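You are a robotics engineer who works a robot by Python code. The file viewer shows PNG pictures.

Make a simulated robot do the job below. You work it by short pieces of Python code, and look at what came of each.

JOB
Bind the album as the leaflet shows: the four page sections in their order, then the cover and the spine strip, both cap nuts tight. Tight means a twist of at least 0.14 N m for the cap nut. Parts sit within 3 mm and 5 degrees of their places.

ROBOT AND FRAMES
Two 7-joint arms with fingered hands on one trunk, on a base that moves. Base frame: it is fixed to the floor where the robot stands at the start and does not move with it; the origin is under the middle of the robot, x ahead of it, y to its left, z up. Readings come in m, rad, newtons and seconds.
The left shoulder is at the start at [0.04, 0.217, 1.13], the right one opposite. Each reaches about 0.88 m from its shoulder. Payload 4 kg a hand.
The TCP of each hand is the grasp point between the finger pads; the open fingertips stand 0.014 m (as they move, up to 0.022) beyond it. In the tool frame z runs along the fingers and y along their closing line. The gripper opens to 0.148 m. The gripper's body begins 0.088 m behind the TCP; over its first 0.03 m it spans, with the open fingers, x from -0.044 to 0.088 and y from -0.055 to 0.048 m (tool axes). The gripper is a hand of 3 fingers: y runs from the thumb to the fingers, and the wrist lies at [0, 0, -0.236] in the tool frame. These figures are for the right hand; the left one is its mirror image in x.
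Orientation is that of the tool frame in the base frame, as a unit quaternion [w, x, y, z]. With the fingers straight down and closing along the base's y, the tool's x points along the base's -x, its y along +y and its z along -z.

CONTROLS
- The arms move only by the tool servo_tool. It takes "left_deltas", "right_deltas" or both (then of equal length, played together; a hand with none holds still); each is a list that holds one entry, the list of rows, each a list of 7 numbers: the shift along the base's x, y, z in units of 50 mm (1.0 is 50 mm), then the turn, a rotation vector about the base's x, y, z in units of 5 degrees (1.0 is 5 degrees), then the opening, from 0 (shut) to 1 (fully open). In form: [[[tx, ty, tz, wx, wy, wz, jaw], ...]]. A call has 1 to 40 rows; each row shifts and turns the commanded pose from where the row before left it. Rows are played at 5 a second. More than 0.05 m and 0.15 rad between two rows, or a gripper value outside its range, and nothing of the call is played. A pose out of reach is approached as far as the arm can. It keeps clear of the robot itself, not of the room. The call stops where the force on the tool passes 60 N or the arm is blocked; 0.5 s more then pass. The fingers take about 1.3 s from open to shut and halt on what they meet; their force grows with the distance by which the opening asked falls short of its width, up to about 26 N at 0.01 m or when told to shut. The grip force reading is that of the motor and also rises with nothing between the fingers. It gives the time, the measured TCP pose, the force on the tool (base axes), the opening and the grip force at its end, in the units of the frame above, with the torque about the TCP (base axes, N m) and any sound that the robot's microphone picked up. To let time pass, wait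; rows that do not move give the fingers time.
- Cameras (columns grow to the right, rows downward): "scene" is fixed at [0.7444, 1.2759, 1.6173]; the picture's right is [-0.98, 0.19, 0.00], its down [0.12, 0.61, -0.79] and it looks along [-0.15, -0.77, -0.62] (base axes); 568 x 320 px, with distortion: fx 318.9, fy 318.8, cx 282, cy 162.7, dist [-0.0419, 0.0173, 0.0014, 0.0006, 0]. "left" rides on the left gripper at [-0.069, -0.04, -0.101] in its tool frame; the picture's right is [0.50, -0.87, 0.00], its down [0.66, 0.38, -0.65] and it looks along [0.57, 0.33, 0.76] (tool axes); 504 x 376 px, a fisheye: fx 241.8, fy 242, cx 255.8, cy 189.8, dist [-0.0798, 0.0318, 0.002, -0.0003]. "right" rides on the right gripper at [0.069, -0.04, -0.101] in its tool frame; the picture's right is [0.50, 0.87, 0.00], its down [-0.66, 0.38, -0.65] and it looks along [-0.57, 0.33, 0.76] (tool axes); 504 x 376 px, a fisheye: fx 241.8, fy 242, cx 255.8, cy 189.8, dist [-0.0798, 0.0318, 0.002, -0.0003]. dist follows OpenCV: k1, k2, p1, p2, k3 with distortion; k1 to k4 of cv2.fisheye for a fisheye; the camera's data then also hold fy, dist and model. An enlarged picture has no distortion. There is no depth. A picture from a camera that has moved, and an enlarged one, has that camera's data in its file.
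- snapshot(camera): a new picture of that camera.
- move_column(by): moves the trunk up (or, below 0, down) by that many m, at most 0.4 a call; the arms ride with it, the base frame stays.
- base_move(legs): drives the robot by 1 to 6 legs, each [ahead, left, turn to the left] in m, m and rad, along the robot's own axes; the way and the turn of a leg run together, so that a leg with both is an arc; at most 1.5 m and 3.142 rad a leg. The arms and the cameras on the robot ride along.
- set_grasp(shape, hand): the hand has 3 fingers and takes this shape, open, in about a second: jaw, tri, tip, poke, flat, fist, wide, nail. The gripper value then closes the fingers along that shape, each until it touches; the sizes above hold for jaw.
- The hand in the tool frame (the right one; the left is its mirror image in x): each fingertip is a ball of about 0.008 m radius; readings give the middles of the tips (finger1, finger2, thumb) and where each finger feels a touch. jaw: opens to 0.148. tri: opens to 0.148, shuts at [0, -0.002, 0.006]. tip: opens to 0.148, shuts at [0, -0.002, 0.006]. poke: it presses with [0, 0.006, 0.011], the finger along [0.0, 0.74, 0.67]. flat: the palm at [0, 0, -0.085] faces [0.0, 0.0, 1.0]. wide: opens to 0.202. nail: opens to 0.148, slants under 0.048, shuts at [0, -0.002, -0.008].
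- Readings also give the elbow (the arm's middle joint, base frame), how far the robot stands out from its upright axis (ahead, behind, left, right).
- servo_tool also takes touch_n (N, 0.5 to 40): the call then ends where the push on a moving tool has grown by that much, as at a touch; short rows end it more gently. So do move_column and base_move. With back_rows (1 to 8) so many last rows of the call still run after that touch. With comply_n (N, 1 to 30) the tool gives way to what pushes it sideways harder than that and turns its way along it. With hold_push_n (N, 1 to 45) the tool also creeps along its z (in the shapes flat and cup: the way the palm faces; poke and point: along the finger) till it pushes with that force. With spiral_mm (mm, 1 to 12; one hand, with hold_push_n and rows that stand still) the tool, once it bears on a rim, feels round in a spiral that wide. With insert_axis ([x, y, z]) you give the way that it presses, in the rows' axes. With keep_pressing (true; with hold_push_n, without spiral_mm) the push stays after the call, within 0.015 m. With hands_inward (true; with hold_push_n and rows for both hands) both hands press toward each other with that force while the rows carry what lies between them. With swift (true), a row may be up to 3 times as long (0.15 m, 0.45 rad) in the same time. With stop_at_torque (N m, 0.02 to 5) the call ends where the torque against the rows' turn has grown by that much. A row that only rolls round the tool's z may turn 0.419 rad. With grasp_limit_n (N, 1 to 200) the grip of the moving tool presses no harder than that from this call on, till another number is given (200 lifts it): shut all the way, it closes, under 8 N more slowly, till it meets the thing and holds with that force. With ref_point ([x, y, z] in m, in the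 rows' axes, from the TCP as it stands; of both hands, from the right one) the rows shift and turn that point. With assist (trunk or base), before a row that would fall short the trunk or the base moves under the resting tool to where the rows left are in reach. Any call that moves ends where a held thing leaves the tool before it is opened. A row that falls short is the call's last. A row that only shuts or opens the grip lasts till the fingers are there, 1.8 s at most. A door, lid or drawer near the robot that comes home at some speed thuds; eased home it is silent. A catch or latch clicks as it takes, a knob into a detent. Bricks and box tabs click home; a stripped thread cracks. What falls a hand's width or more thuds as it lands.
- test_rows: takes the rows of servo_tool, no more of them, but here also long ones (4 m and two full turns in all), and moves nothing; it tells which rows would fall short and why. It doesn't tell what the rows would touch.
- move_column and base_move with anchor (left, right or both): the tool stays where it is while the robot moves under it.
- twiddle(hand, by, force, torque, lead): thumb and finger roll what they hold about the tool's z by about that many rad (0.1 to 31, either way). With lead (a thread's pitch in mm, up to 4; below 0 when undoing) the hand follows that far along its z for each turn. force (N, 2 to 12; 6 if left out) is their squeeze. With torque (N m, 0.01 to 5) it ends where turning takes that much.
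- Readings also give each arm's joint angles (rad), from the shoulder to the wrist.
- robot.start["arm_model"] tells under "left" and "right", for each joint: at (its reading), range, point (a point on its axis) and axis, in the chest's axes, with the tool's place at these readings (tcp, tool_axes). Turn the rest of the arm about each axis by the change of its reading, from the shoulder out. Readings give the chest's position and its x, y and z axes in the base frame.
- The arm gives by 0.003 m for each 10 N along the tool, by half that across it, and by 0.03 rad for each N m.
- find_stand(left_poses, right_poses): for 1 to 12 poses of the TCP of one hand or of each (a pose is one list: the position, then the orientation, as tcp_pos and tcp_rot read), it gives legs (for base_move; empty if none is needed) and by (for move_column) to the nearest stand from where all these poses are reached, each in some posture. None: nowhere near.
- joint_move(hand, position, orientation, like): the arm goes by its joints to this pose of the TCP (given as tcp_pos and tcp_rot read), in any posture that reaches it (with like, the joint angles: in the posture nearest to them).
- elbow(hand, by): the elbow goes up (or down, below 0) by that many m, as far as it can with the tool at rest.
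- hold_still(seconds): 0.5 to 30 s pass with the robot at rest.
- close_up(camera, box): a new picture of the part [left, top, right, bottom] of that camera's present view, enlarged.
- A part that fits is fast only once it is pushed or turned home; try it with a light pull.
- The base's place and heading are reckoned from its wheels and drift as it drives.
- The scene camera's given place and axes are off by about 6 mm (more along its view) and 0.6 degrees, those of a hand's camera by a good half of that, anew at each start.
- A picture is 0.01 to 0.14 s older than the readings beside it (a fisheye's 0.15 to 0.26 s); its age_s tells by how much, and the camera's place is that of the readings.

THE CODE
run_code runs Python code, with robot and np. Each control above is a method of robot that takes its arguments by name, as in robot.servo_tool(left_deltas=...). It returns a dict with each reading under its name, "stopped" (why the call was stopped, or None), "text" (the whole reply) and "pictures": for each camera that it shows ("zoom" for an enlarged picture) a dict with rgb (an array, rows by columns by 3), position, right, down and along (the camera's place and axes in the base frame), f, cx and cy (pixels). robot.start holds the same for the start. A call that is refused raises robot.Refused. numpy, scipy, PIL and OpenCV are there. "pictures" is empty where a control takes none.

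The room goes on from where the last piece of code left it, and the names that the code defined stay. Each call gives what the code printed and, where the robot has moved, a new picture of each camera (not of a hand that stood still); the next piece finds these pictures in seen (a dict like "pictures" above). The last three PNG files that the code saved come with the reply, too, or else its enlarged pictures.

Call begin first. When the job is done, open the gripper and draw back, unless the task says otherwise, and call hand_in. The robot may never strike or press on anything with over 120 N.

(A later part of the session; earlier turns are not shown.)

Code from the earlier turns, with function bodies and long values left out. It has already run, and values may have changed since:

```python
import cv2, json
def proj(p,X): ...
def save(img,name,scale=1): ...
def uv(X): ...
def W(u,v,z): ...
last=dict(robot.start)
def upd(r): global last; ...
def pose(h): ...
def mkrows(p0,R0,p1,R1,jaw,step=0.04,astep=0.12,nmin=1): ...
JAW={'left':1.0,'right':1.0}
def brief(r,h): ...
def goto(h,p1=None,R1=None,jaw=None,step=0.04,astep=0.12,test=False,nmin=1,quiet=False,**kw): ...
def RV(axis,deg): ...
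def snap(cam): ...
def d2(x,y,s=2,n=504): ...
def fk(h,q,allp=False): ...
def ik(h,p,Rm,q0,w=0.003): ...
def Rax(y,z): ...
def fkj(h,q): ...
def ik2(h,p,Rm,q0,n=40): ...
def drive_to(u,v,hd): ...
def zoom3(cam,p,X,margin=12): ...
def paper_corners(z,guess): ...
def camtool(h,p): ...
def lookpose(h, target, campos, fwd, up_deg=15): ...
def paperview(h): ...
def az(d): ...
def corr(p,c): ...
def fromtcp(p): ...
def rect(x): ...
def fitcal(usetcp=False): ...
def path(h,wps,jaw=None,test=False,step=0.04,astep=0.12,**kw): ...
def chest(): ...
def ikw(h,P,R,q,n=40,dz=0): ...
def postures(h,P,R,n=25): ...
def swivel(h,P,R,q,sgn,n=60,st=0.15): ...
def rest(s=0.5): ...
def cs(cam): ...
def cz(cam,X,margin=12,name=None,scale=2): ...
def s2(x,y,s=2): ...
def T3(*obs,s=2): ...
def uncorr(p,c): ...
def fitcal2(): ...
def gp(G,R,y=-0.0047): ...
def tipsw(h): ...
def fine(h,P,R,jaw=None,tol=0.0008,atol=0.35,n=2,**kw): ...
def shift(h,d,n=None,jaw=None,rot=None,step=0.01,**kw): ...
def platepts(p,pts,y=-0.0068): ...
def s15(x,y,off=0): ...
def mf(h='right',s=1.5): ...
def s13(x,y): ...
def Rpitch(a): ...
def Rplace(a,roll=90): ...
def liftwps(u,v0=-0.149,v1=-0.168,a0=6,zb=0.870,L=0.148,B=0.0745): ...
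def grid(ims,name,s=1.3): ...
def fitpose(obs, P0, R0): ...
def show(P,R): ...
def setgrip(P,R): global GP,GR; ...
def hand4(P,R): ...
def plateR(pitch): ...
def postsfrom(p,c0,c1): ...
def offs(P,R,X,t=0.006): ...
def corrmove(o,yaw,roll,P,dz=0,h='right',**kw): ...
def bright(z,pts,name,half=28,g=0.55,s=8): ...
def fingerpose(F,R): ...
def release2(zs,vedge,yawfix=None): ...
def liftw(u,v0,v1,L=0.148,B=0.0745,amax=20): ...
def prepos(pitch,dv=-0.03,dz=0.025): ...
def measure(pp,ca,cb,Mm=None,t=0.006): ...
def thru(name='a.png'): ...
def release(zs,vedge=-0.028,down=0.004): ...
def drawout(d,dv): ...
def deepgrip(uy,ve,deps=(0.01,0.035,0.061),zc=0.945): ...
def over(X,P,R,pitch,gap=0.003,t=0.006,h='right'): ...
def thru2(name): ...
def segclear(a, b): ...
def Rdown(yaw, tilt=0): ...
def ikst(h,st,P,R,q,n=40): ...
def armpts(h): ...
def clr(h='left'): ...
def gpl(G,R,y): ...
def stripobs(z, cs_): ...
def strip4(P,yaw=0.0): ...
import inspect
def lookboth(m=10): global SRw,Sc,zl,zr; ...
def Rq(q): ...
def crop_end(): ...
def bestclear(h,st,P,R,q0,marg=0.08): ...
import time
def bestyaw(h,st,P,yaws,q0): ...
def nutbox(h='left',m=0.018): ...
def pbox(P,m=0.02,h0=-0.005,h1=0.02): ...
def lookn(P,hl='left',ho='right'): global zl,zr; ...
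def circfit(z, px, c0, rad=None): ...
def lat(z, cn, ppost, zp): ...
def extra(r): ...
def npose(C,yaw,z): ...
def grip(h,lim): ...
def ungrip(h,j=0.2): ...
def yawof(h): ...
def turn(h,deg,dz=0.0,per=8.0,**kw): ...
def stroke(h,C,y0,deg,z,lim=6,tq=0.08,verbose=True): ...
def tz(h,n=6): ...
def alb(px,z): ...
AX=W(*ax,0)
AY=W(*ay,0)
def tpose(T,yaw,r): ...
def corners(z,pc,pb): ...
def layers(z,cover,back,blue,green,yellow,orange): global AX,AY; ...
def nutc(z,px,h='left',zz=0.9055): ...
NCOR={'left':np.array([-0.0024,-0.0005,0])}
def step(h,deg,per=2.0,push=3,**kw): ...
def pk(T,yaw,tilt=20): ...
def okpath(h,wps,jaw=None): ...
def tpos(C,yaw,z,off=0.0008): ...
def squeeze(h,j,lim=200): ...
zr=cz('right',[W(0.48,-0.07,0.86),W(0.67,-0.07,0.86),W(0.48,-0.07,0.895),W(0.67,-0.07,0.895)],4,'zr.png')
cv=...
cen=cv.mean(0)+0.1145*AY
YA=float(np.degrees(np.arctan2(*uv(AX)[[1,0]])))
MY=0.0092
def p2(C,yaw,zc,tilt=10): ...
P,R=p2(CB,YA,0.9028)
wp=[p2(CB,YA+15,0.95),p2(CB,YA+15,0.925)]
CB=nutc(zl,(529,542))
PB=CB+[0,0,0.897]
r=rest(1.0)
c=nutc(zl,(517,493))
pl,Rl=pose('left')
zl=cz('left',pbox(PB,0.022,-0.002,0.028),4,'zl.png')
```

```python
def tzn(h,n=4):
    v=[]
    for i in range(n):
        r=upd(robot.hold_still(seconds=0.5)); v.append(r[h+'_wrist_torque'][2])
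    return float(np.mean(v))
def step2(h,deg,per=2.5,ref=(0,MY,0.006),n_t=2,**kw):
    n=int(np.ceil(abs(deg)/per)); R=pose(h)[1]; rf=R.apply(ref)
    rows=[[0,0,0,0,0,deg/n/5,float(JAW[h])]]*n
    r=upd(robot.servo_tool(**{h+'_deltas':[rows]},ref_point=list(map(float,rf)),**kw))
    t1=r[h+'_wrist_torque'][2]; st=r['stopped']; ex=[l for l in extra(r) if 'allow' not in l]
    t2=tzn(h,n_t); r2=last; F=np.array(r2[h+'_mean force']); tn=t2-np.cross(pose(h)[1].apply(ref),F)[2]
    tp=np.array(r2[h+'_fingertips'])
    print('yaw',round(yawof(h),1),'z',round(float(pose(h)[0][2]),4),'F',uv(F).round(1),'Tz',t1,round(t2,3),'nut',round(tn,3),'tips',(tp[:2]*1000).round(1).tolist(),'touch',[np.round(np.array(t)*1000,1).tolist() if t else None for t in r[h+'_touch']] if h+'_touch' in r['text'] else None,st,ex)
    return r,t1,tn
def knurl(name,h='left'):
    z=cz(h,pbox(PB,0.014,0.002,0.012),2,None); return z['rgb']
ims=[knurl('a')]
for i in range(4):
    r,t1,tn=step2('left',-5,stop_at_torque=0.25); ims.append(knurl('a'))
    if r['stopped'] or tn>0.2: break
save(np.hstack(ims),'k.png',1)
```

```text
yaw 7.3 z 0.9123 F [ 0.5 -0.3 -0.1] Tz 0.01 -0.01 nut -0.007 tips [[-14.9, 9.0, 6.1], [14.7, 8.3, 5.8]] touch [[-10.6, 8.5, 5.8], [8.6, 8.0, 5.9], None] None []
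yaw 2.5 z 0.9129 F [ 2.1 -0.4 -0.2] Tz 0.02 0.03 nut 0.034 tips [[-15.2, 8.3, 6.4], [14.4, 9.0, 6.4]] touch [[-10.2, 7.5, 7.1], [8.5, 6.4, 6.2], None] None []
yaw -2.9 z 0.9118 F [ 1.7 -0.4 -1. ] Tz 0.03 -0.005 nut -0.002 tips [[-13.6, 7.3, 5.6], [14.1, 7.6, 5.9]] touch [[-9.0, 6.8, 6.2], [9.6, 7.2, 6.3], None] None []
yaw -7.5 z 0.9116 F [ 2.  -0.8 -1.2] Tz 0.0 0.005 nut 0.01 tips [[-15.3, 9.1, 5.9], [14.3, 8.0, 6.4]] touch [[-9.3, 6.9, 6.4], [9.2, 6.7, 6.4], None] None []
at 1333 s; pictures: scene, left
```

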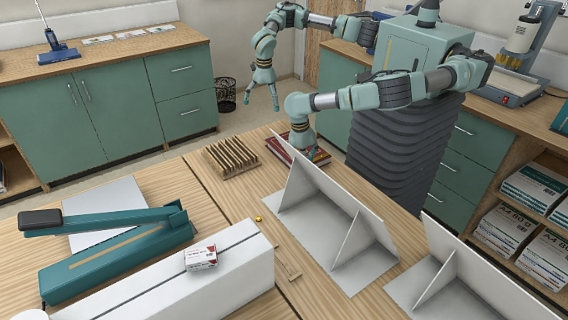

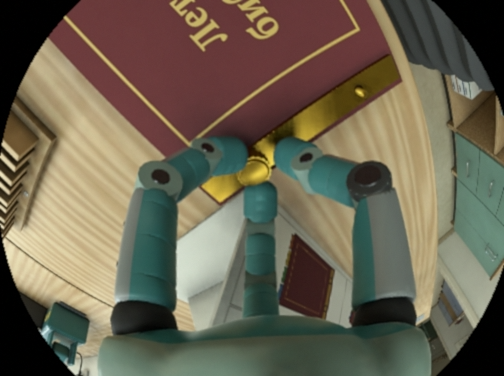

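```python
print([i.shape for i in ims])
save(np.vstack([np.hstack(ims[:3]),np.hstack(ims[3:]+[ims[0]*0])]),'k2.png',1)
```

```text
[(504, 504, 3), (504, 504, 3), (504, 504, 3), (504, 504, 3), (504, 504, 3)]
at 1333 s; pictures: k2.png
```

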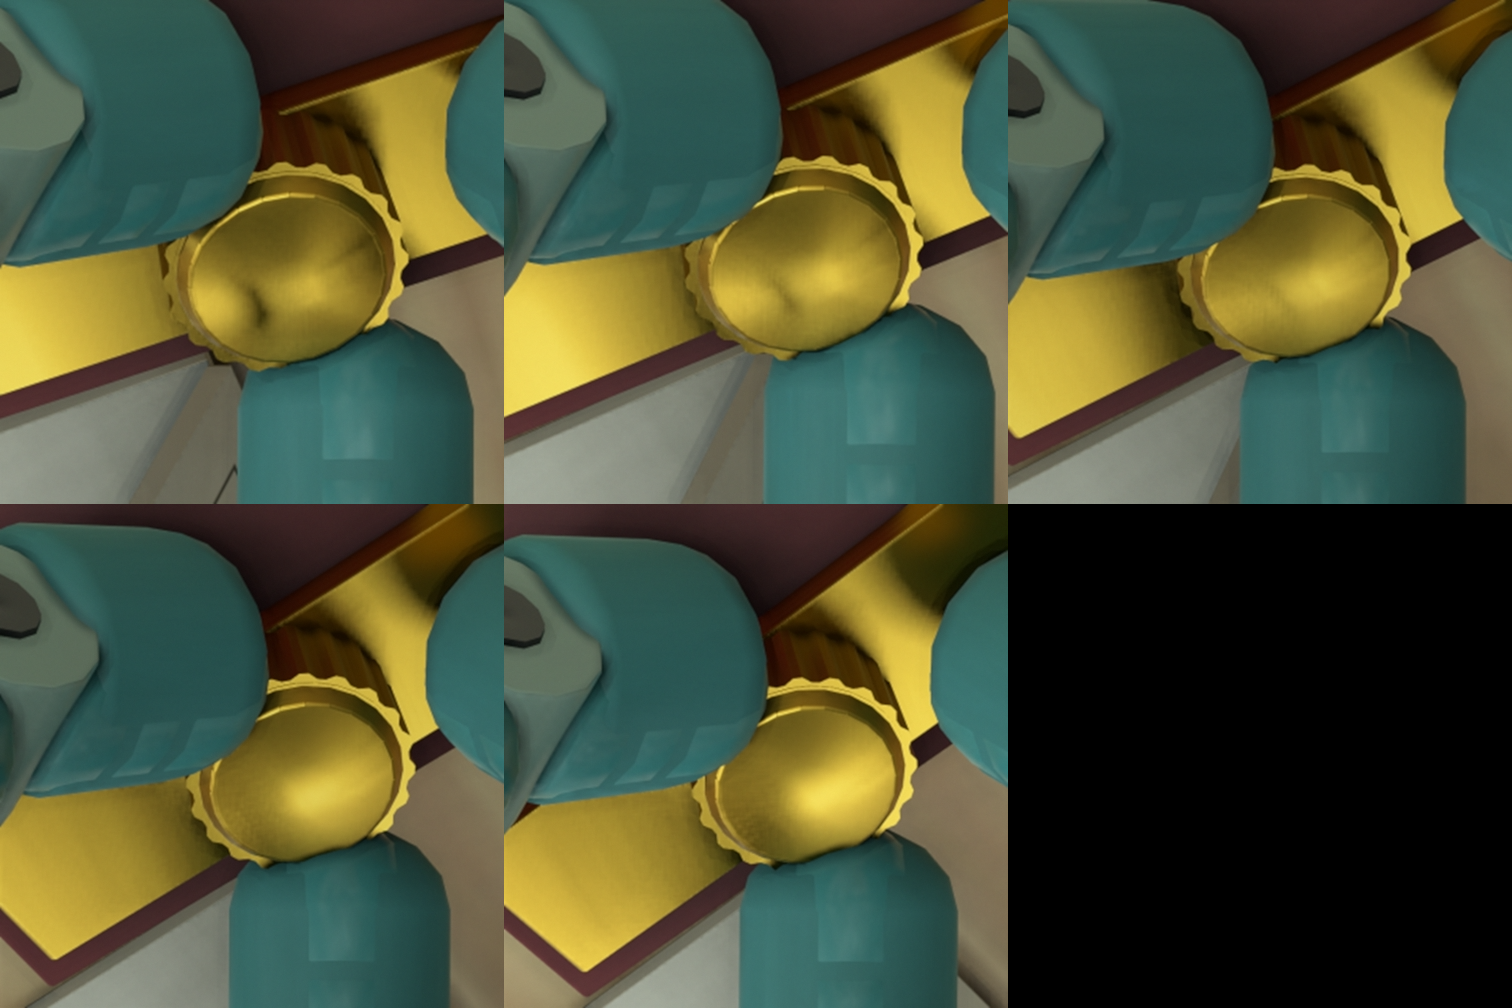

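```python
MY=0.0085
def back2(h,C,yaw,zc=0.9033,j=0.22):
    if JAW[h]<j: ungrip(h,j)
    goto(h,*p2(C,yaw,zc+0.001),quiet=True,astep=0.1,nmin=2)
    P,R=p2(C,yaw,zc)
    for i in range(2):
        rest(); p,Q=pose(h)
        if np.linalg.norm(p-P)<0.0009: break
        goto(h,P,R,step=0.01,astep=0.05,nmin=2,quiet=True)
    return rest()
def stroke2(h,C,y0,deg,j=0.11,tq=0.12,per=2.5):
    back2(h,C,y0)
    r=upd(robot.servo_tool(**{h+'_deltas':[[[0,0,0,0,0,0,j]]*4]},grasp_limit_n=200)); JAW[h]=j
    tc=r[h+'_touch'] if h+'_touch' in r['text'] else None
    print('  grip z',round(float(pose(h)[0][2]),4),'F',uv(r[h+'_mean force']).round(1),[np.round(np.array(t)*1000,1).tolist() if t else None for t in tc] if tc else None)
    if not tc or not (tc[0] and tc[1]): return None,0,0
    return step2(h,-deg,per=per,ref=(0,MY,0.006),stop_at_torque=tq)
back2('left',CB,YA+20)
zl=cz('left',pbox(PB,0.022,-0.002,0.028),4,'zl.png'); print(proj(zl,np.r_[CB[:2],0.9055]-pose('left')[1].apply(NCOR['left']))*2+0.5)
```

```text
[[528.7451 507.971 ]]
at 1339 s; pictures: scene, left, zl.png
```

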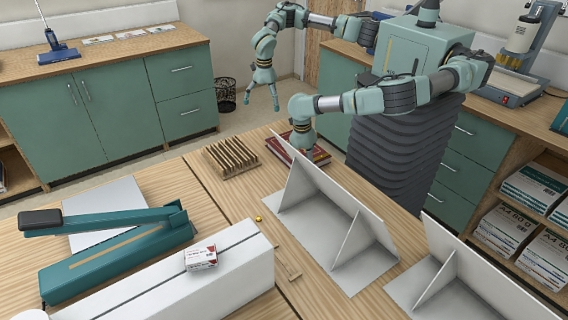

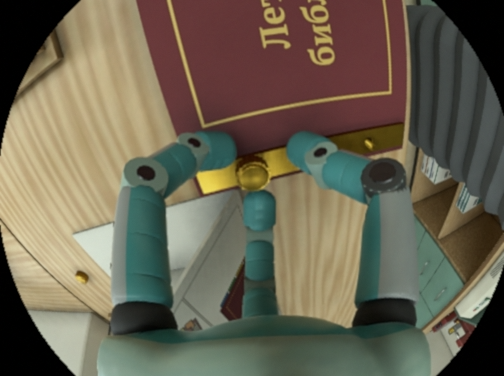

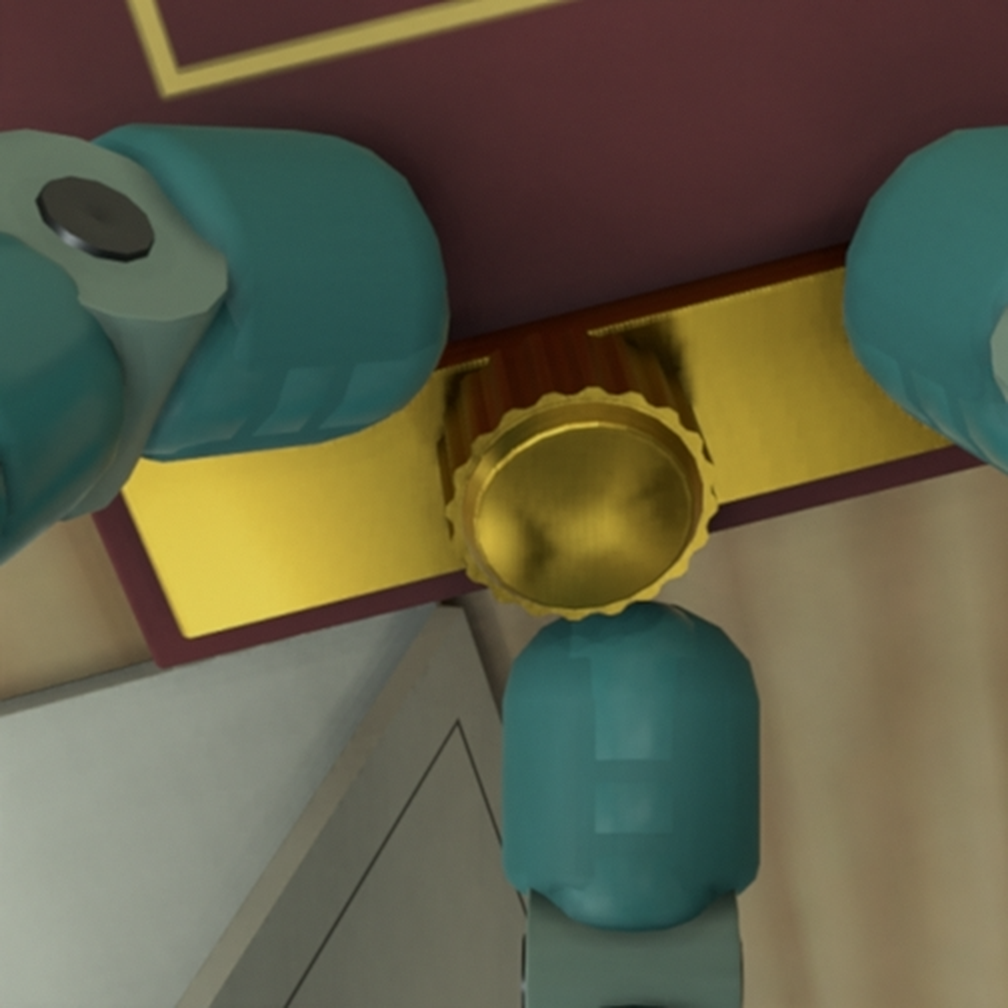

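```python
CB=nutc(zl,(583,514)); PB=CB+[0,0,0.897]
def rect(z,C,zz=0.9045,half=0.016,res=0.0001):
    n=int(2*half/res); g=(np.arange(n)-n/2+0.5)*res
    A,B=np.meshgrid(g,g); X=np.r_[C[:2],zz]+A.reshape(-1,1)*W(0,-1,0)+B.reshape(-1,1)*W(-1,0,0)
    px=proj(z,X).astype(np.float32); return cv2.remap(z['rgb'],px[:,0].reshape(n,n),px[:,1].reshape(n,n),cv2.INTER_LINEAR)
def findnut(h,C,zz=0.9045,show=None):
    # knurl's top ring: 24 teeth at radius 9.4 mm; returns centre and tooth phase
    z=cz(h,pbox(np.r_[C[:2],0.897],0.018,-0.002,0.014),2); Cc=C-pose(h)[1].apply(NCOR[h])
    im=rect(z,Cc,zz); g=cv2.GaussianBlur(im.astype(np.float32),(0,0),1.0); n=im.shape[0]
    th=np.linspace(0,2*np.pi,288,endpoint=False); best=None
    def sc(dx,dy,rr):
        xs=(n/2-0.5+dx+rr*np.cos(th)).astype(np.float32); ys=(n/2-0.5+dy+rr*np.sin(th)).astype(np.float32)
        a=cv2.remap(g,xs[None],ys[None],cv2.INTER_LINEAR)[0].sum(1)
        b=cv2.remap(g,(xs-6*np.cos(th)).astype(np.float32)[None],(ys-6*np.sin(th)).astype(np.float32)[None],cv2.INTER_LINEAR)[0].sum(1)
        o=cv2.remap(g,(xs+6*np.cos(th)).astype(np.float32)[None],(ys+6*np.sin(th)).astype(np.float32)[None],cv2.INTER_LINEAR)[0].sum(1)
        w=np.convolve(np.r_[(b-o)[-12:],b-o,(b-o)[:12]],np.ones(25)/25,'valid')
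        return np.sum(np.clip((a-(b+o)/2),-150,150)*np.clip(w,-60,60)*np.exp(-24j*th))
    for dx in range(-48,49,3):
        for dy in range(-48,49,3):
            s=sc(dx,dy,94)
            if best is None or abs(s)>abs(best[0]): best=(s,dx,dy)
    _,x0,y0=best
    for dx in range(x0-3,x0+4):
        for dy in range(y0-3,y0+4):
            s=sc(dx,dy,94)
            if abs(s)>abs(best[0]): best=(s,dx,dy)
    s,dx,dy=best; Cn=C+dx*1e-4*W(0,-1,0)+dy*1e-4*W(-1,0,0)
    im=im.copy(); cv2.circle(im,(int(n/2+dx),int(n/2+dy)),104,(255,0,0),1)
    return Cn,abs(s),np.degrees(np.angle(s))/24,im
t0=time.time(); Cn,sc_,ph,im=findnut('left',CB); print(uv(Cn),sc_,ph,time.time()-t0)
Cn,sc_,ph,im2=findnut('left',CB+W(0.003,-0.002,0)); print(uv(Cn),sc_,ph)
save(np.hstack([im,im2]),'k.png',2)
```

```text
nut centre [0.6213 0.171  0.    ]
[0.6195 0.1713 0.    ] 159458.60790670416 7.288700401763311 3.277613878250122
[0.6209 0.1716 0.    ] 156823.42932688555 -1.288397813825818
at 1339 s; pictures: k.png
```

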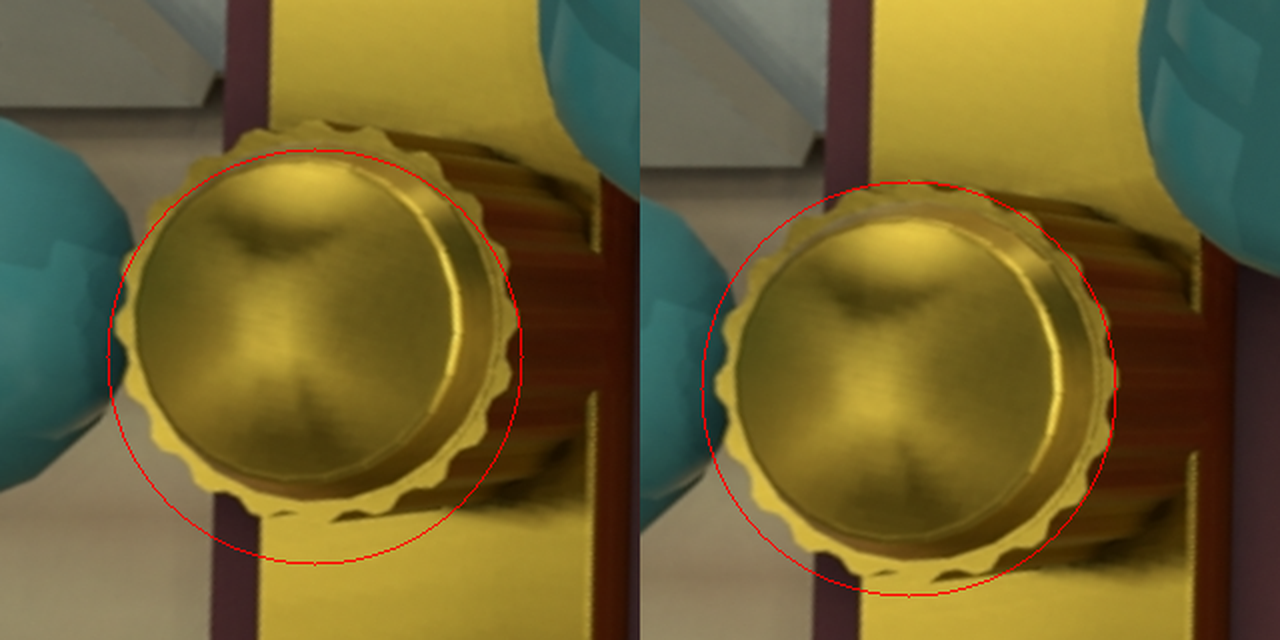

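```python
def nutview(h,C):
    z=cz(h,pbox(np.r_[C[:2],0.897],0.02,-0.002,0.014),2); return rect(z,C-pose(h)[1].apply(NCOR[h]),0.9045,0.018)
def gry(im):
    g=cv2.GaussianBlur(im.astype(np.float32),(0,0),2.0).sum(2); return np.hypot(cv2.Sobel(g,cv2.CV_32F,1,0),cv2.Sobel(g,cv2.CV_32F,0,1))**0.7
TPL=gry(nutview('left',CB))[65:295,75:315]
def recentre(h,C):
    im=nutview(h,C); m=cv2.matchTemplate(gry(im),TPL,cv2.TM_CCOEFF_NORMED); _,v,_,(x,y)=cv2.minMaxLoc(m)
    return C+(x-75)*1e-4*W(0,-1,0)+(y-65)*1e-4*W(-1,0,0),v,im
print([(uv(c).round(4),round(v,2)) for c,v,_ in (recentre('left',CB+d) for d in (W(0.003,-0.002,0),W(-0.002,0.002,0)))])
MY0=0.0097; MY1=0.0085
def stroke2(h,y0,deg,j=0.11,tq=0.12,per=2.5):
    global CB,MY,PB
    MY=MY0; back2(h,CB,y0)
    Cn,v,im=recentre(h,CB); VIEWS.append(im)
    print('centre',uv(Cn).round(4),'match',round(v,2))
    if v<0.45: return None,0,0
    if np.linalg.norm(Cn-CB)>0.0008: CB=Cn; PB=CB+[0,0,0.897]; back2(h,CB,y0)
    d=az(y0)*(MY0-MY1)/0.05
    r=upd(robot.servo_tool(**{h+'_deltas':[[[0,0,0,0,0,0,0.15],[*map(float,d/2),0,0,0,(0.15+j)/2],[*map(float,d/2),0,0,0,j],[0,0,0,0,0,0,j],[0,0,0,0,0,0,j]]]},grasp_limit_n=200)); JAW[h]=j
    tc=r[h+'_touch'] if h+'_touch' in r['text'] else None
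    print('  grip z',round(float(pose(h)[0][2]),4),'F',uv(r[h+'_mean force']).round(1),[np.round(np.array(t)*1000,1).tolist() if t else None for t in tc] if tc else None)
    if not tc or not (tc[0] and tc[1]): return None,0,0
    return step2(h,-deg,per=per,ref=(0,MY1,0.006),stop_at_torque=tq)
VIEWS=[]
for i in range(3):
    r,t1,tn=stroke2('left',YA+20,40)
    if r is None or r['stopped'] or tn>0.06: break
save(np.hstack(VIEWS),'k.png',1)
```

```text
[(array([0.6213, 0.171 , 0.    ]), 0.99), (array([0.6213, 0.171 , 0.    ]), 0.99)]
centre [0.6215 0.1706 0.    ] match 0.69
  grip z 0.9076 F [ 0.7 -0.4 -1.3] [[-9.6, 5.9, 4.1], [9.1, 6.2, 5.2], None]
yaw -22.6 z 0.9101 F [-0.2 -1.9  0. ] Tz 0.02 0.005 nut 0.019 tips [[-14.1, 7.9, 5.8], [14.6, 7.4, 6.6]] touch [[-11.1, 7.5, 5.3], [9.3, 8.7, 5.7], None] None []
centre [0.6216 0.1701 0.    ] match 0.7
  grip z 0.9117 F [-1.9 -1.1  2.9] [[-9.4, 11.0, 8.6], [8.6, 9.8, 6.4], None]
yaw -22.4 z 0.913 F [-0.6 -1.1  0.3] Tz 0.02 0.015 nut 0.024 tips [[-14.4, 8.2, 6.3], [14.5, 7.7, 6.4]] touch [[-10.6, 7.3, 6.7], [8.3, 8.6, 7.0], None] None []
centre [0.6226 0.1715 0.    ] match 0.6
  grip z 0.9138 F [-2.5 -0.9  2.6] [None, [3.7, 0.8, 5.1], None]
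at 1377 s; pictures: scene, left, k.png
```

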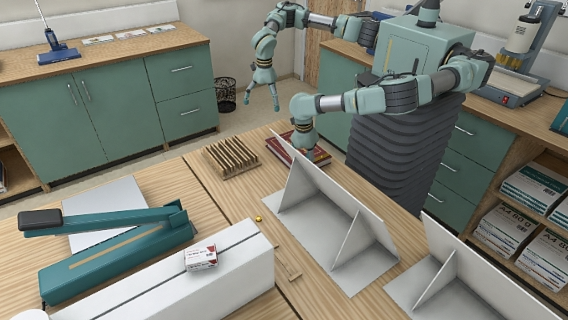

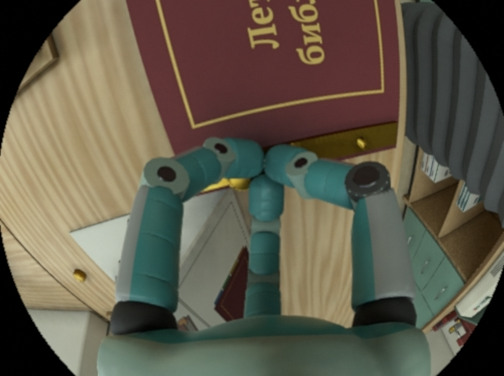

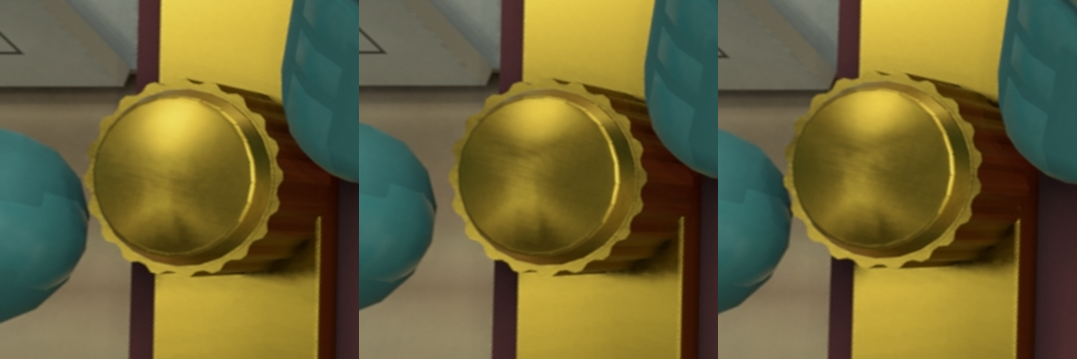

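```python
r=rest(1.0); print(r['text'])
print(uv(p2(CB,YA+20,0.9033)[0]),uv(pose('left')[0]))
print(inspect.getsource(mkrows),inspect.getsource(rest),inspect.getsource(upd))
zl=cz('left',pbox(PB,0.022,-0.002,0.028),4,'zl.png')
```

```text
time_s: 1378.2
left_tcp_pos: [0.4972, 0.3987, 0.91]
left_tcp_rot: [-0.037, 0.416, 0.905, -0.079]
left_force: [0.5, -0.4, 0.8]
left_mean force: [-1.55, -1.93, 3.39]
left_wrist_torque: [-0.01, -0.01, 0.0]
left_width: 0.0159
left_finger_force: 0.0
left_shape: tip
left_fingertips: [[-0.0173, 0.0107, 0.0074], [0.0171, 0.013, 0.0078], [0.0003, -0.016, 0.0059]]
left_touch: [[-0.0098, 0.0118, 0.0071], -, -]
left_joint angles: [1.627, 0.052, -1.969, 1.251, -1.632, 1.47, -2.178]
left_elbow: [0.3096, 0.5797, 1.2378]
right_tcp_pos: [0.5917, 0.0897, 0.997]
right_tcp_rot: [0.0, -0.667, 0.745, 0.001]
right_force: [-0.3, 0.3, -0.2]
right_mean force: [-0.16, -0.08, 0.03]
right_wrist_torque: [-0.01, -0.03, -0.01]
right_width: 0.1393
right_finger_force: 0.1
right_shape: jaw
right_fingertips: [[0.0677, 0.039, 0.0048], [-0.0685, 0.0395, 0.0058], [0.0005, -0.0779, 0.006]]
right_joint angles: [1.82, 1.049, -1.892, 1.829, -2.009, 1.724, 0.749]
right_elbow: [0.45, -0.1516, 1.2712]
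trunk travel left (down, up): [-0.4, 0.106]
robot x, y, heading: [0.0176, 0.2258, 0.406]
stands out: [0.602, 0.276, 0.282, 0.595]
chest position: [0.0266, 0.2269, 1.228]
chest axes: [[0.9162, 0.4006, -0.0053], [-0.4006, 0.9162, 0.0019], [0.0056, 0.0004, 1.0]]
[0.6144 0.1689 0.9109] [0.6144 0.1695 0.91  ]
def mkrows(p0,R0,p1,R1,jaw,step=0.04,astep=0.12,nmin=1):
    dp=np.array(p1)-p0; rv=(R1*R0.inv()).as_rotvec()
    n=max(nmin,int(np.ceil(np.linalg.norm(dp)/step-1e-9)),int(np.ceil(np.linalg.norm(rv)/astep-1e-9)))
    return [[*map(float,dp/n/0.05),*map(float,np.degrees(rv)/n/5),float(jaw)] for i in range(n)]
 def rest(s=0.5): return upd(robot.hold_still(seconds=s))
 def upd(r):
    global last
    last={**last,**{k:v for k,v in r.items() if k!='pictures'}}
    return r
at 1378 s; pictures: scene, zl.png
```

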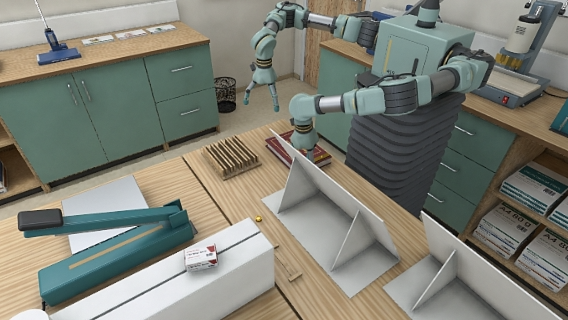

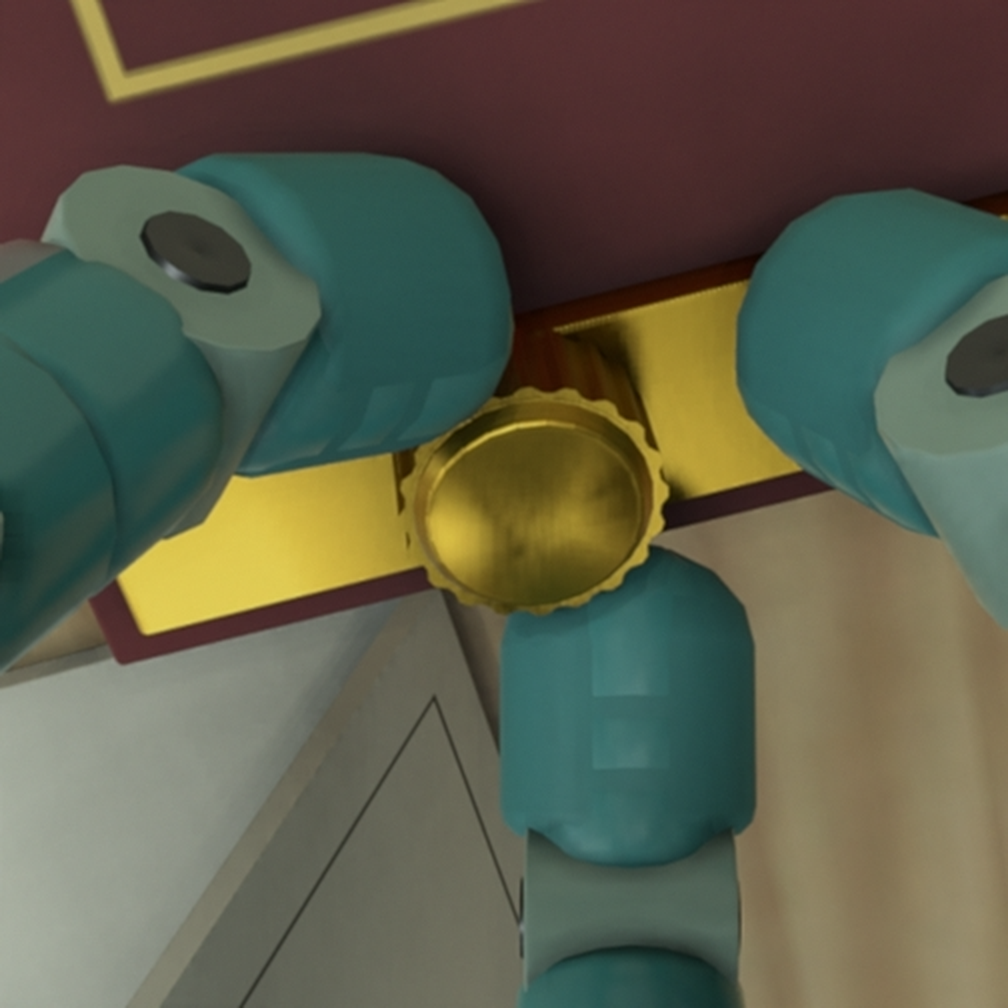

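```python
ungrip('left',0.23); rest()
z0=pose('left')[0][2]
r=shift('left',[0,0,-0.007],n=14,touch_n=1.5); print(mf('left'),round(float(pose('left')[0][2]),4),z0,[uv(t).round(4) for t in tipsw('left')])
r=shift('left',[0,0,0.001],n=2); print(mf('left'),round(float(pose('left')[0][2]),4), 'left_touch' in last['text'])
zl=cz('left',pbox(PB,0.022,-0.002,0.028),4,'zl.png')
```

```text
left t 1382.0 stop: stopped in row 9 (left hand): the force on the tool changed by as much as was asked; the commanded pose now lies on the row's line, as far along as the tool got uvz [0.614  0.1707 0.9089] F [1.0, 0.1, 1.3] T [0.01, -0.03, 0.03] w 0.034 g 0.1
    left_touch: [[-0.0182, 0.0165, 0.0152], -, -]
[ 0.1992 -0.1947  1.74  ] 0.9091 0.9118 [array([0.6306, 0.1535, 0.901 ]), array([0.6184, 0.195 , 0.9009]), array([0.5894, 0.1622, 0.9073])]
left t 1384.0 stop: None uvz [0.6142 0.1702 0.9094] F [0.5, -0.4, -0.4] T [0.02, 0.01, 0.01] w 0.0337 g 0.0
[-0.0154  0.1917  0.1   ] 0.9097 False
at 1385 s; pictures: scene, left, zl.png
```

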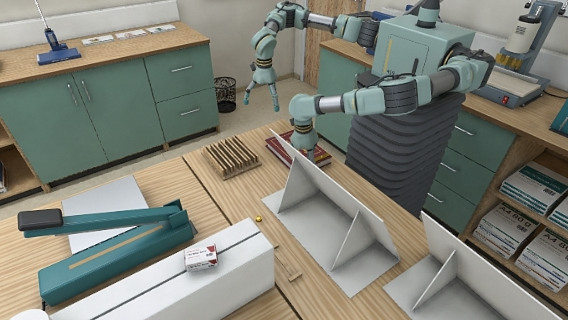

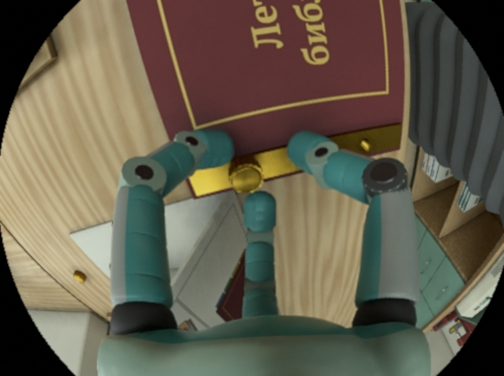

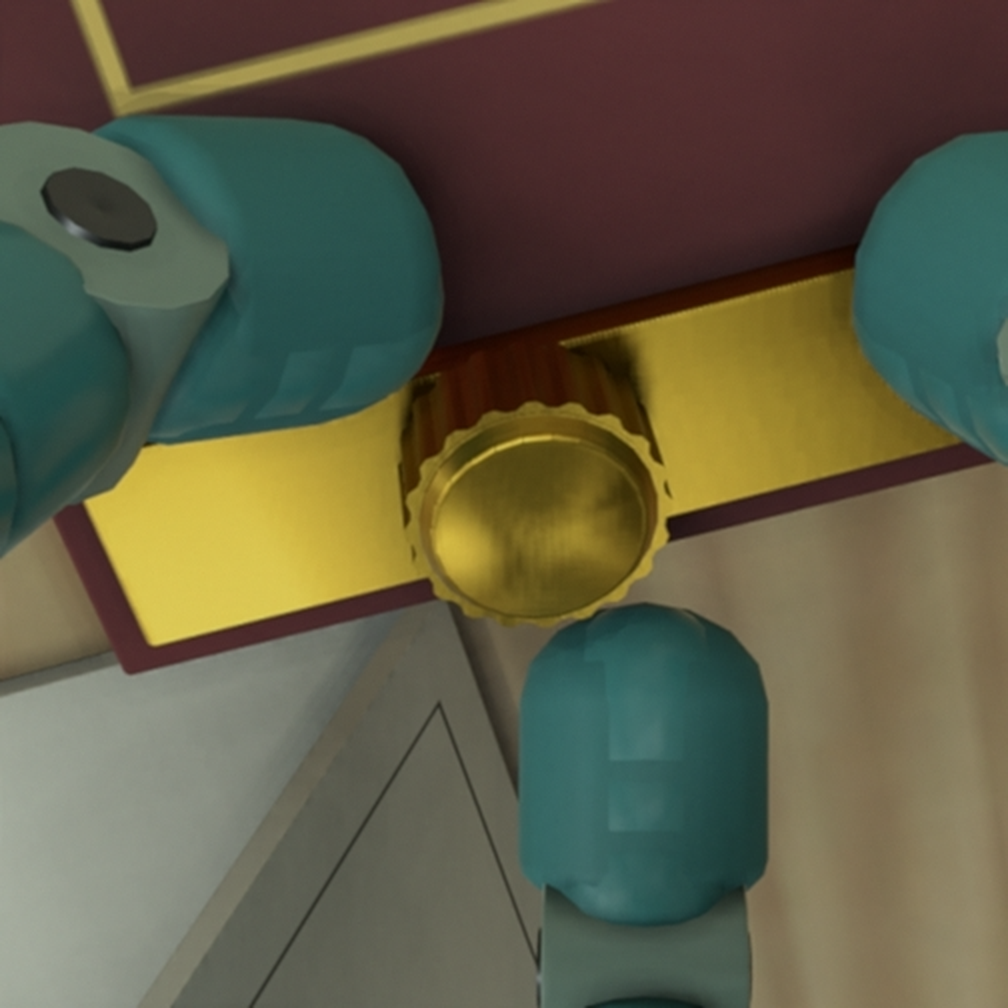

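```python
def planar(h,d=(0,0,0),deg=0.0,j=None,ref=(0,0.009,0.006),per=5.0,**kw):
    d=np.array(d,float); n=max(2,int(np.ceil(abs(deg)/per))); rf=pose(h)[1].apply(ref)
    if j is not None: JAW[h]=j
    rows=[[*map(float,d/n/0.05),0,0,deg/n/5,float(JAW[h])]]*n
    return upd(robot.servo_tool(**{h+'_deltas':[rows]},ref_point=list(map(float,rf)),**kw))
def touches(r,h): return [np.round(np.array(t)*1000,1).tolist() if t else None for t in r[h+'_touch']] if h+'_touch' in r['text'] else [None]*3
def stroke3(h,y0,deg,j=0.13,tq=0.12,per=2.5,ZT=0.9098,lim=10):
    global CB,PB
    if JAW[h]<0.2: ungrip(h,0.22)
    rest(); d=(y0-yawof(h)+180)%360-180
    if abs(d)>1: planar(h,deg=d)
    zs=[]; 
    for i in range(2):
        rest(); Cn,v,im=recentre(h,CB)
        if v<0.45: print('no match',v); VIEWS.append(im); return None,0,0
        CB=Cn; PB=CB+[0,0,0.897]; p,R=pose(h); e=CB-(p+R.apply([0,MY0,0.006])); e[2]=ZT-p[2]
        if abs(e[2])<0.0006: e[2]=0
        if np.linalg.norm(e)<0.0008 or i==1: break
        planar(h,d=e*np.array([1,1,0.8]))
    VIEWS.append(im); print('centre',uv(CB).round(4),'match',round(v,2),'left over',(uv(e)*1000).round(1))
    if e[2]<-0.0015: print('too high'); return None,0,0
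    dd=(az(y0)*(MY0-MY1)+[0,0,-0.0005])/0.05
    r=upd(robot.servo_tool(**{h+'_deltas':[[[0,0,0,0,0,0,0.17],[*map(float,dd/2),0,0,0,(0.17+j)/2],[*map(float,dd/2),0,0,0,j]]+[[0,0,0,0,0,0,j]]*4]},grasp_limit_n=lim)); JAW[h]=j
    tc=touches(r,h); print('  grip z',round(float(pose(h)[0][2]),4),'w',r[h+'_width'],'g',r[h+'_finger_force'],'F',uv(r[h+'_mean force']).round(1),tc)
    if not (tc[0] and tc[1]): return None,0,0
    return step2(h,-deg,per=per,ref=(0,MY1,0.006),stop_at_torque=tq)
VIEWS=[]
for i in range(3):
    r,t1,tn=stroke3('left',YA+20,40)
    if r is None or r['stopped'] or tn>0.06: break
save(np.hstack(VIEWS),'k.png',1)
```

```text
centre [0.6224 0.1718 0.    ] match 0.62 left over [-0.1 -2.   0.9]
  grip z 0.9093 w 0.0254 g 9.9 F [ 1.4 -0.2 -1.4] [[-10.0, 7.6, 4.4], [8.7, 6.3, 4.3], None]
yaw -22.8 z 0.9093 F [-0.  -1.   1.1] Tz 0.0 -0.03 nut -0.023 tips [[-17.5, 10.4, 7.5], [16.1, 9.6, 5.3]] touch [[-12.5, 12.7, 13.8], [13.9, 13.5, 15.6], None] None []
centre [0.6213 0.1735 0.    ] match 0.67 left over [ 0.5 -0.6  1.1]
  grip z 0.9087 w 0.0245 g 9.8 F [ 1.3 -0.1 -1.8] [[-10.0, 5.7, 3.9], [9.4, 6.0, 4.5], None]
yaw -22.4 z 0.9085 F [-1.7 -1.   0.3] Tz -0.01 0.025 nut 0.037 tips [[-16.0, 7.3, 3.9], [14.2, 2.1, 2.1]] touch [[-10.5, 7.3, 2.1], [8.5, 5.8, 2.6], None] None []
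centre [0.6203 0.1741 0.    ] match 0.75 left over [-1.2  0.7  0. ]
  grip z 0.9078 w 0.025 g 9.8 F [-0.3 -1.3 -1.2] [[-9.6, 5.9, 4.3], [9.0, 6.1, 3.4], None]
yaw -22.6 z 0.9107 F [ 0.7 -1.1  4.5] Tz -0.01 0.025 nut 0.031 tips [[-16.5, 10.0, 7.6], [16.8, 10.8, 5.7]] touch [[-12.7, 11.0, 14.0], [13.1, 9.7, 14.8], None] None []
at 1435 s; pictures: scene, left, k.png
```

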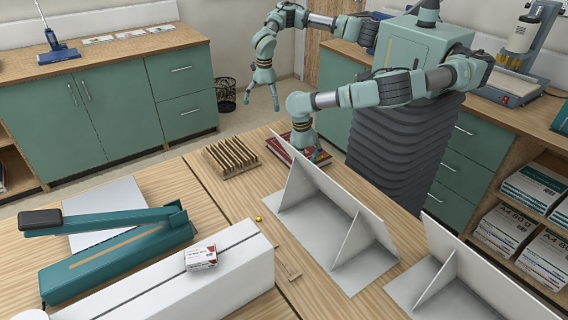

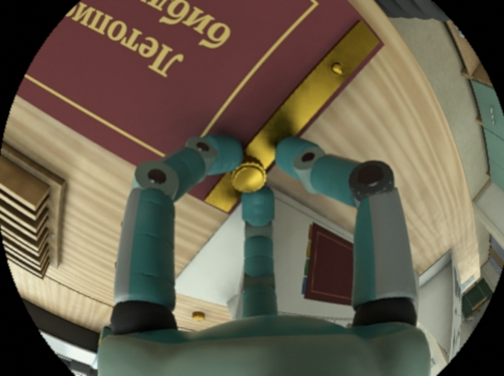

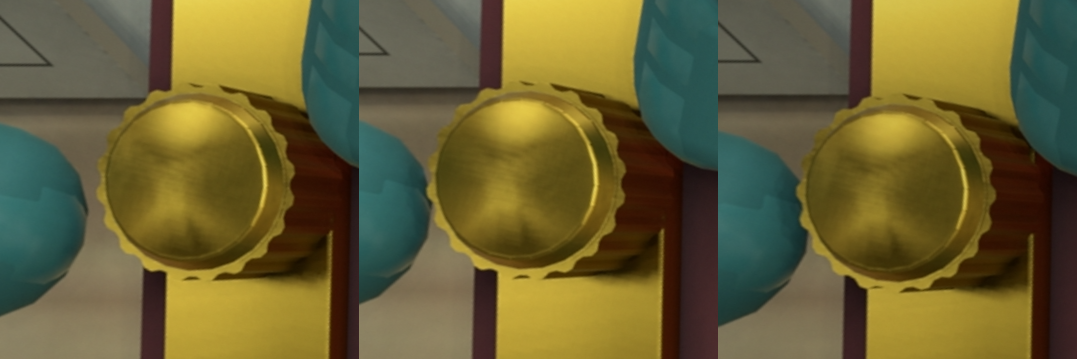

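```python
ungrip('left',0.25); shift('left',[0,0,0.05],n=4)
goto('left',W(0.58,0.14,0.99),Rdown(20)); goto('left',W(0.56,0.13,0.99),Rdown(100))
r=upd(robot.set_grasp(shape='nail',hand='left')); JAW['left']=1.0
ungrip('left',0.25)
RO=lookpose('right',PB,W(0.56,-0.15,0.965),az(80),12); P,R=RO
for t in [[0.068,0.039,0.006],[-0.068,0.039,0.006],[0,-0.078,0.006],[0,0,-0.088],[0,0,-0.236]]:
    X=P+R.apply(t); print(t,uv(X).round(3),round(float(np.linalg.norm((X-CB)[:2])),3))
print(okpath('right',[RO]))
goto('left',*npose(CB,YA+105,0.925),step=0.02); rest(); clr('left')
zl=cz('left',pbox(PB,0.016,-0.002,0.028),4,'zl.png')
```

```text
left t 1438.0 stop: None uvz [0.6139 0.1779 0.9594] F [0.6, 0.6, 0.1] T [0.0, 0.0, 0.0] w 0.0365 g 0.1
left t 1440.0 stop: None uvz [0.5803 0.1399 0.9885] F [-0.3, -0.1, 0.0] T [0.02, -0.01, 0.01] w 0.0365 g 0.0
left t 1443.0 stop: None uvz [0.56   0.1286 0.9908] F [1.2, -0.2, -0.5] T [-0.01, -0.03, -0.05] w 0.0365 g 0.0
[0.068, 0.039, 0.006] [ 0.513 -0.034  0.924] 0.234
[-0.068, 0.039, 0.006] [0.589 0.03  1.016] 0.147
[0, -0.078, 0.006] [ 0.646 -0.057  0.93 ] 0.233
[0, 0, -0.088] [ 0.567 -0.09   1.018] 0.27
[0, 0, -0.236] [ 0.544 -0.201  1.114] 0.382
True
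left t 1448.5 stop: None uvz [0.6205 0.1768 0.9246] F [-0.6, 0.4, 1.5] T [0.04, -0.02, -0.01] w 0.0373 g 0.2
elbow [0.514 0.42  1.252] wrist [0.618 0.177 1.16 ] clear fore 0.17 hand 0.059 upper 0.303
at 1449 s; pictures: scene, left, zl.png
```

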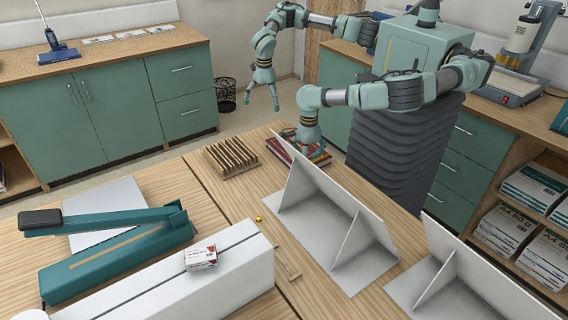

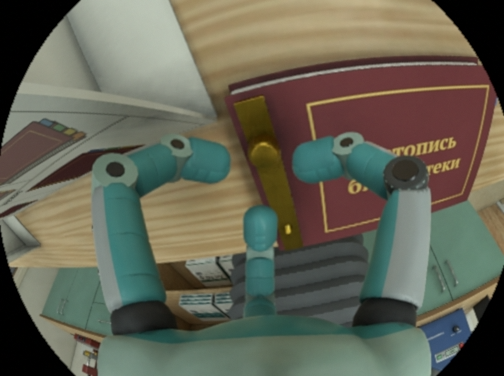

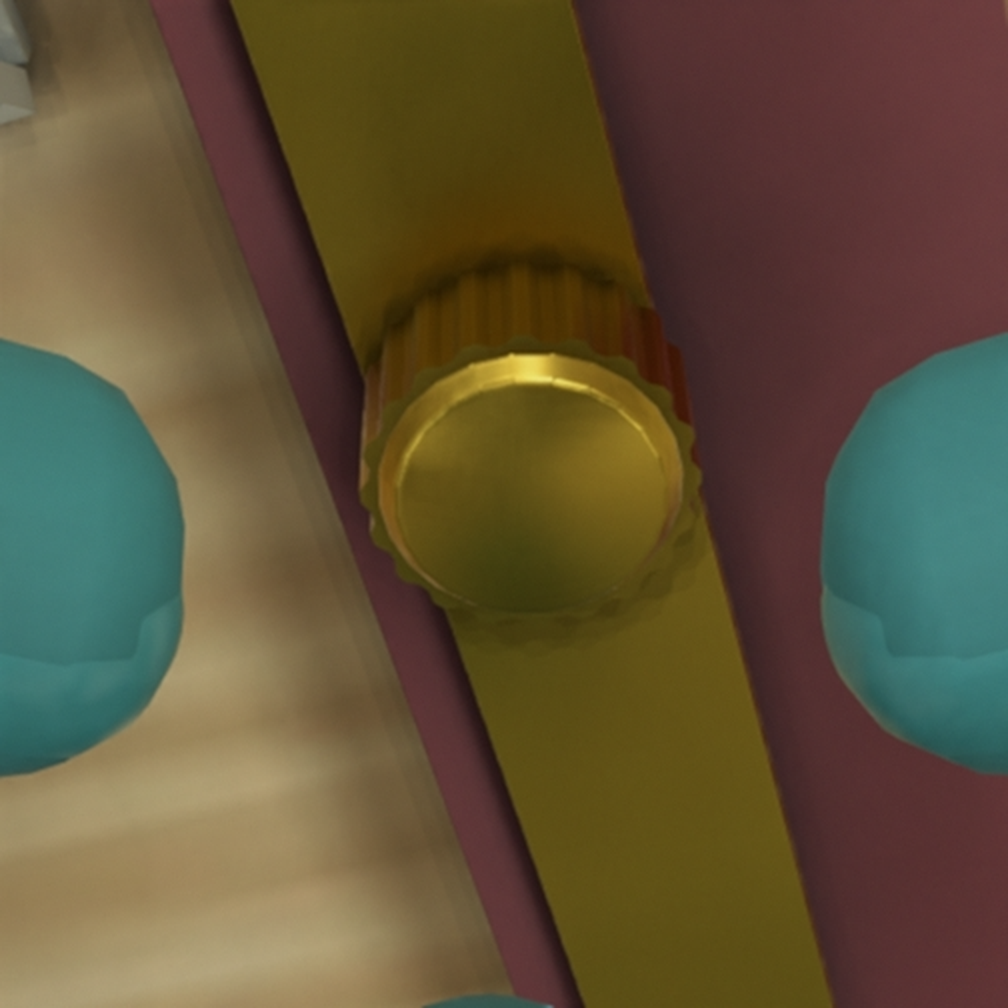

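```python
CB=nutc(zl,(531,497)); PB=CB+[0,0,0.897]
goto('right',*RO,step=0.03)
path('left',[npose(CB,YA+75,0.935),npose(CB,YA+42,0.925)],step=0.02); rest()
zl=cz('left',pbox(PB,0.016,-0.002,0.028),4,'zl.png'); zr=cz('right',pbox(PB,0.014,-0.006,0.014),2,'zr.png')
print(proj(zl,np.r_[CB[:2],0.9055]-pose('left')[1].apply(NCOR['left']))*2+0.5)
```

```text
nut centre [0.6208 0.1738 0.    ]
right t 1451.2 stop: None uvz [ 0.5792 -0.0264  0.96  ] F [-0.2, 0.9, -0.5] T [0.0, -0.02, 0.0] w 0.1393 g 0.0
left t 1453.7 stop: None uvz [0.6207 0.1739 0.9256] F [-0.3, -0.3, 0.0] T [-0.01, -0.02, 0.01] w 0.0373 g 0.0
   q [1.703, 0.058, -2.007, 1.401, -1.754, 1.395, -1.583] elbow [0.5106 0.4123 1.2657]
[[491.27   503.6181]]
at 1454 s; pictures: scene, right, left, zl.png, zr.png
```

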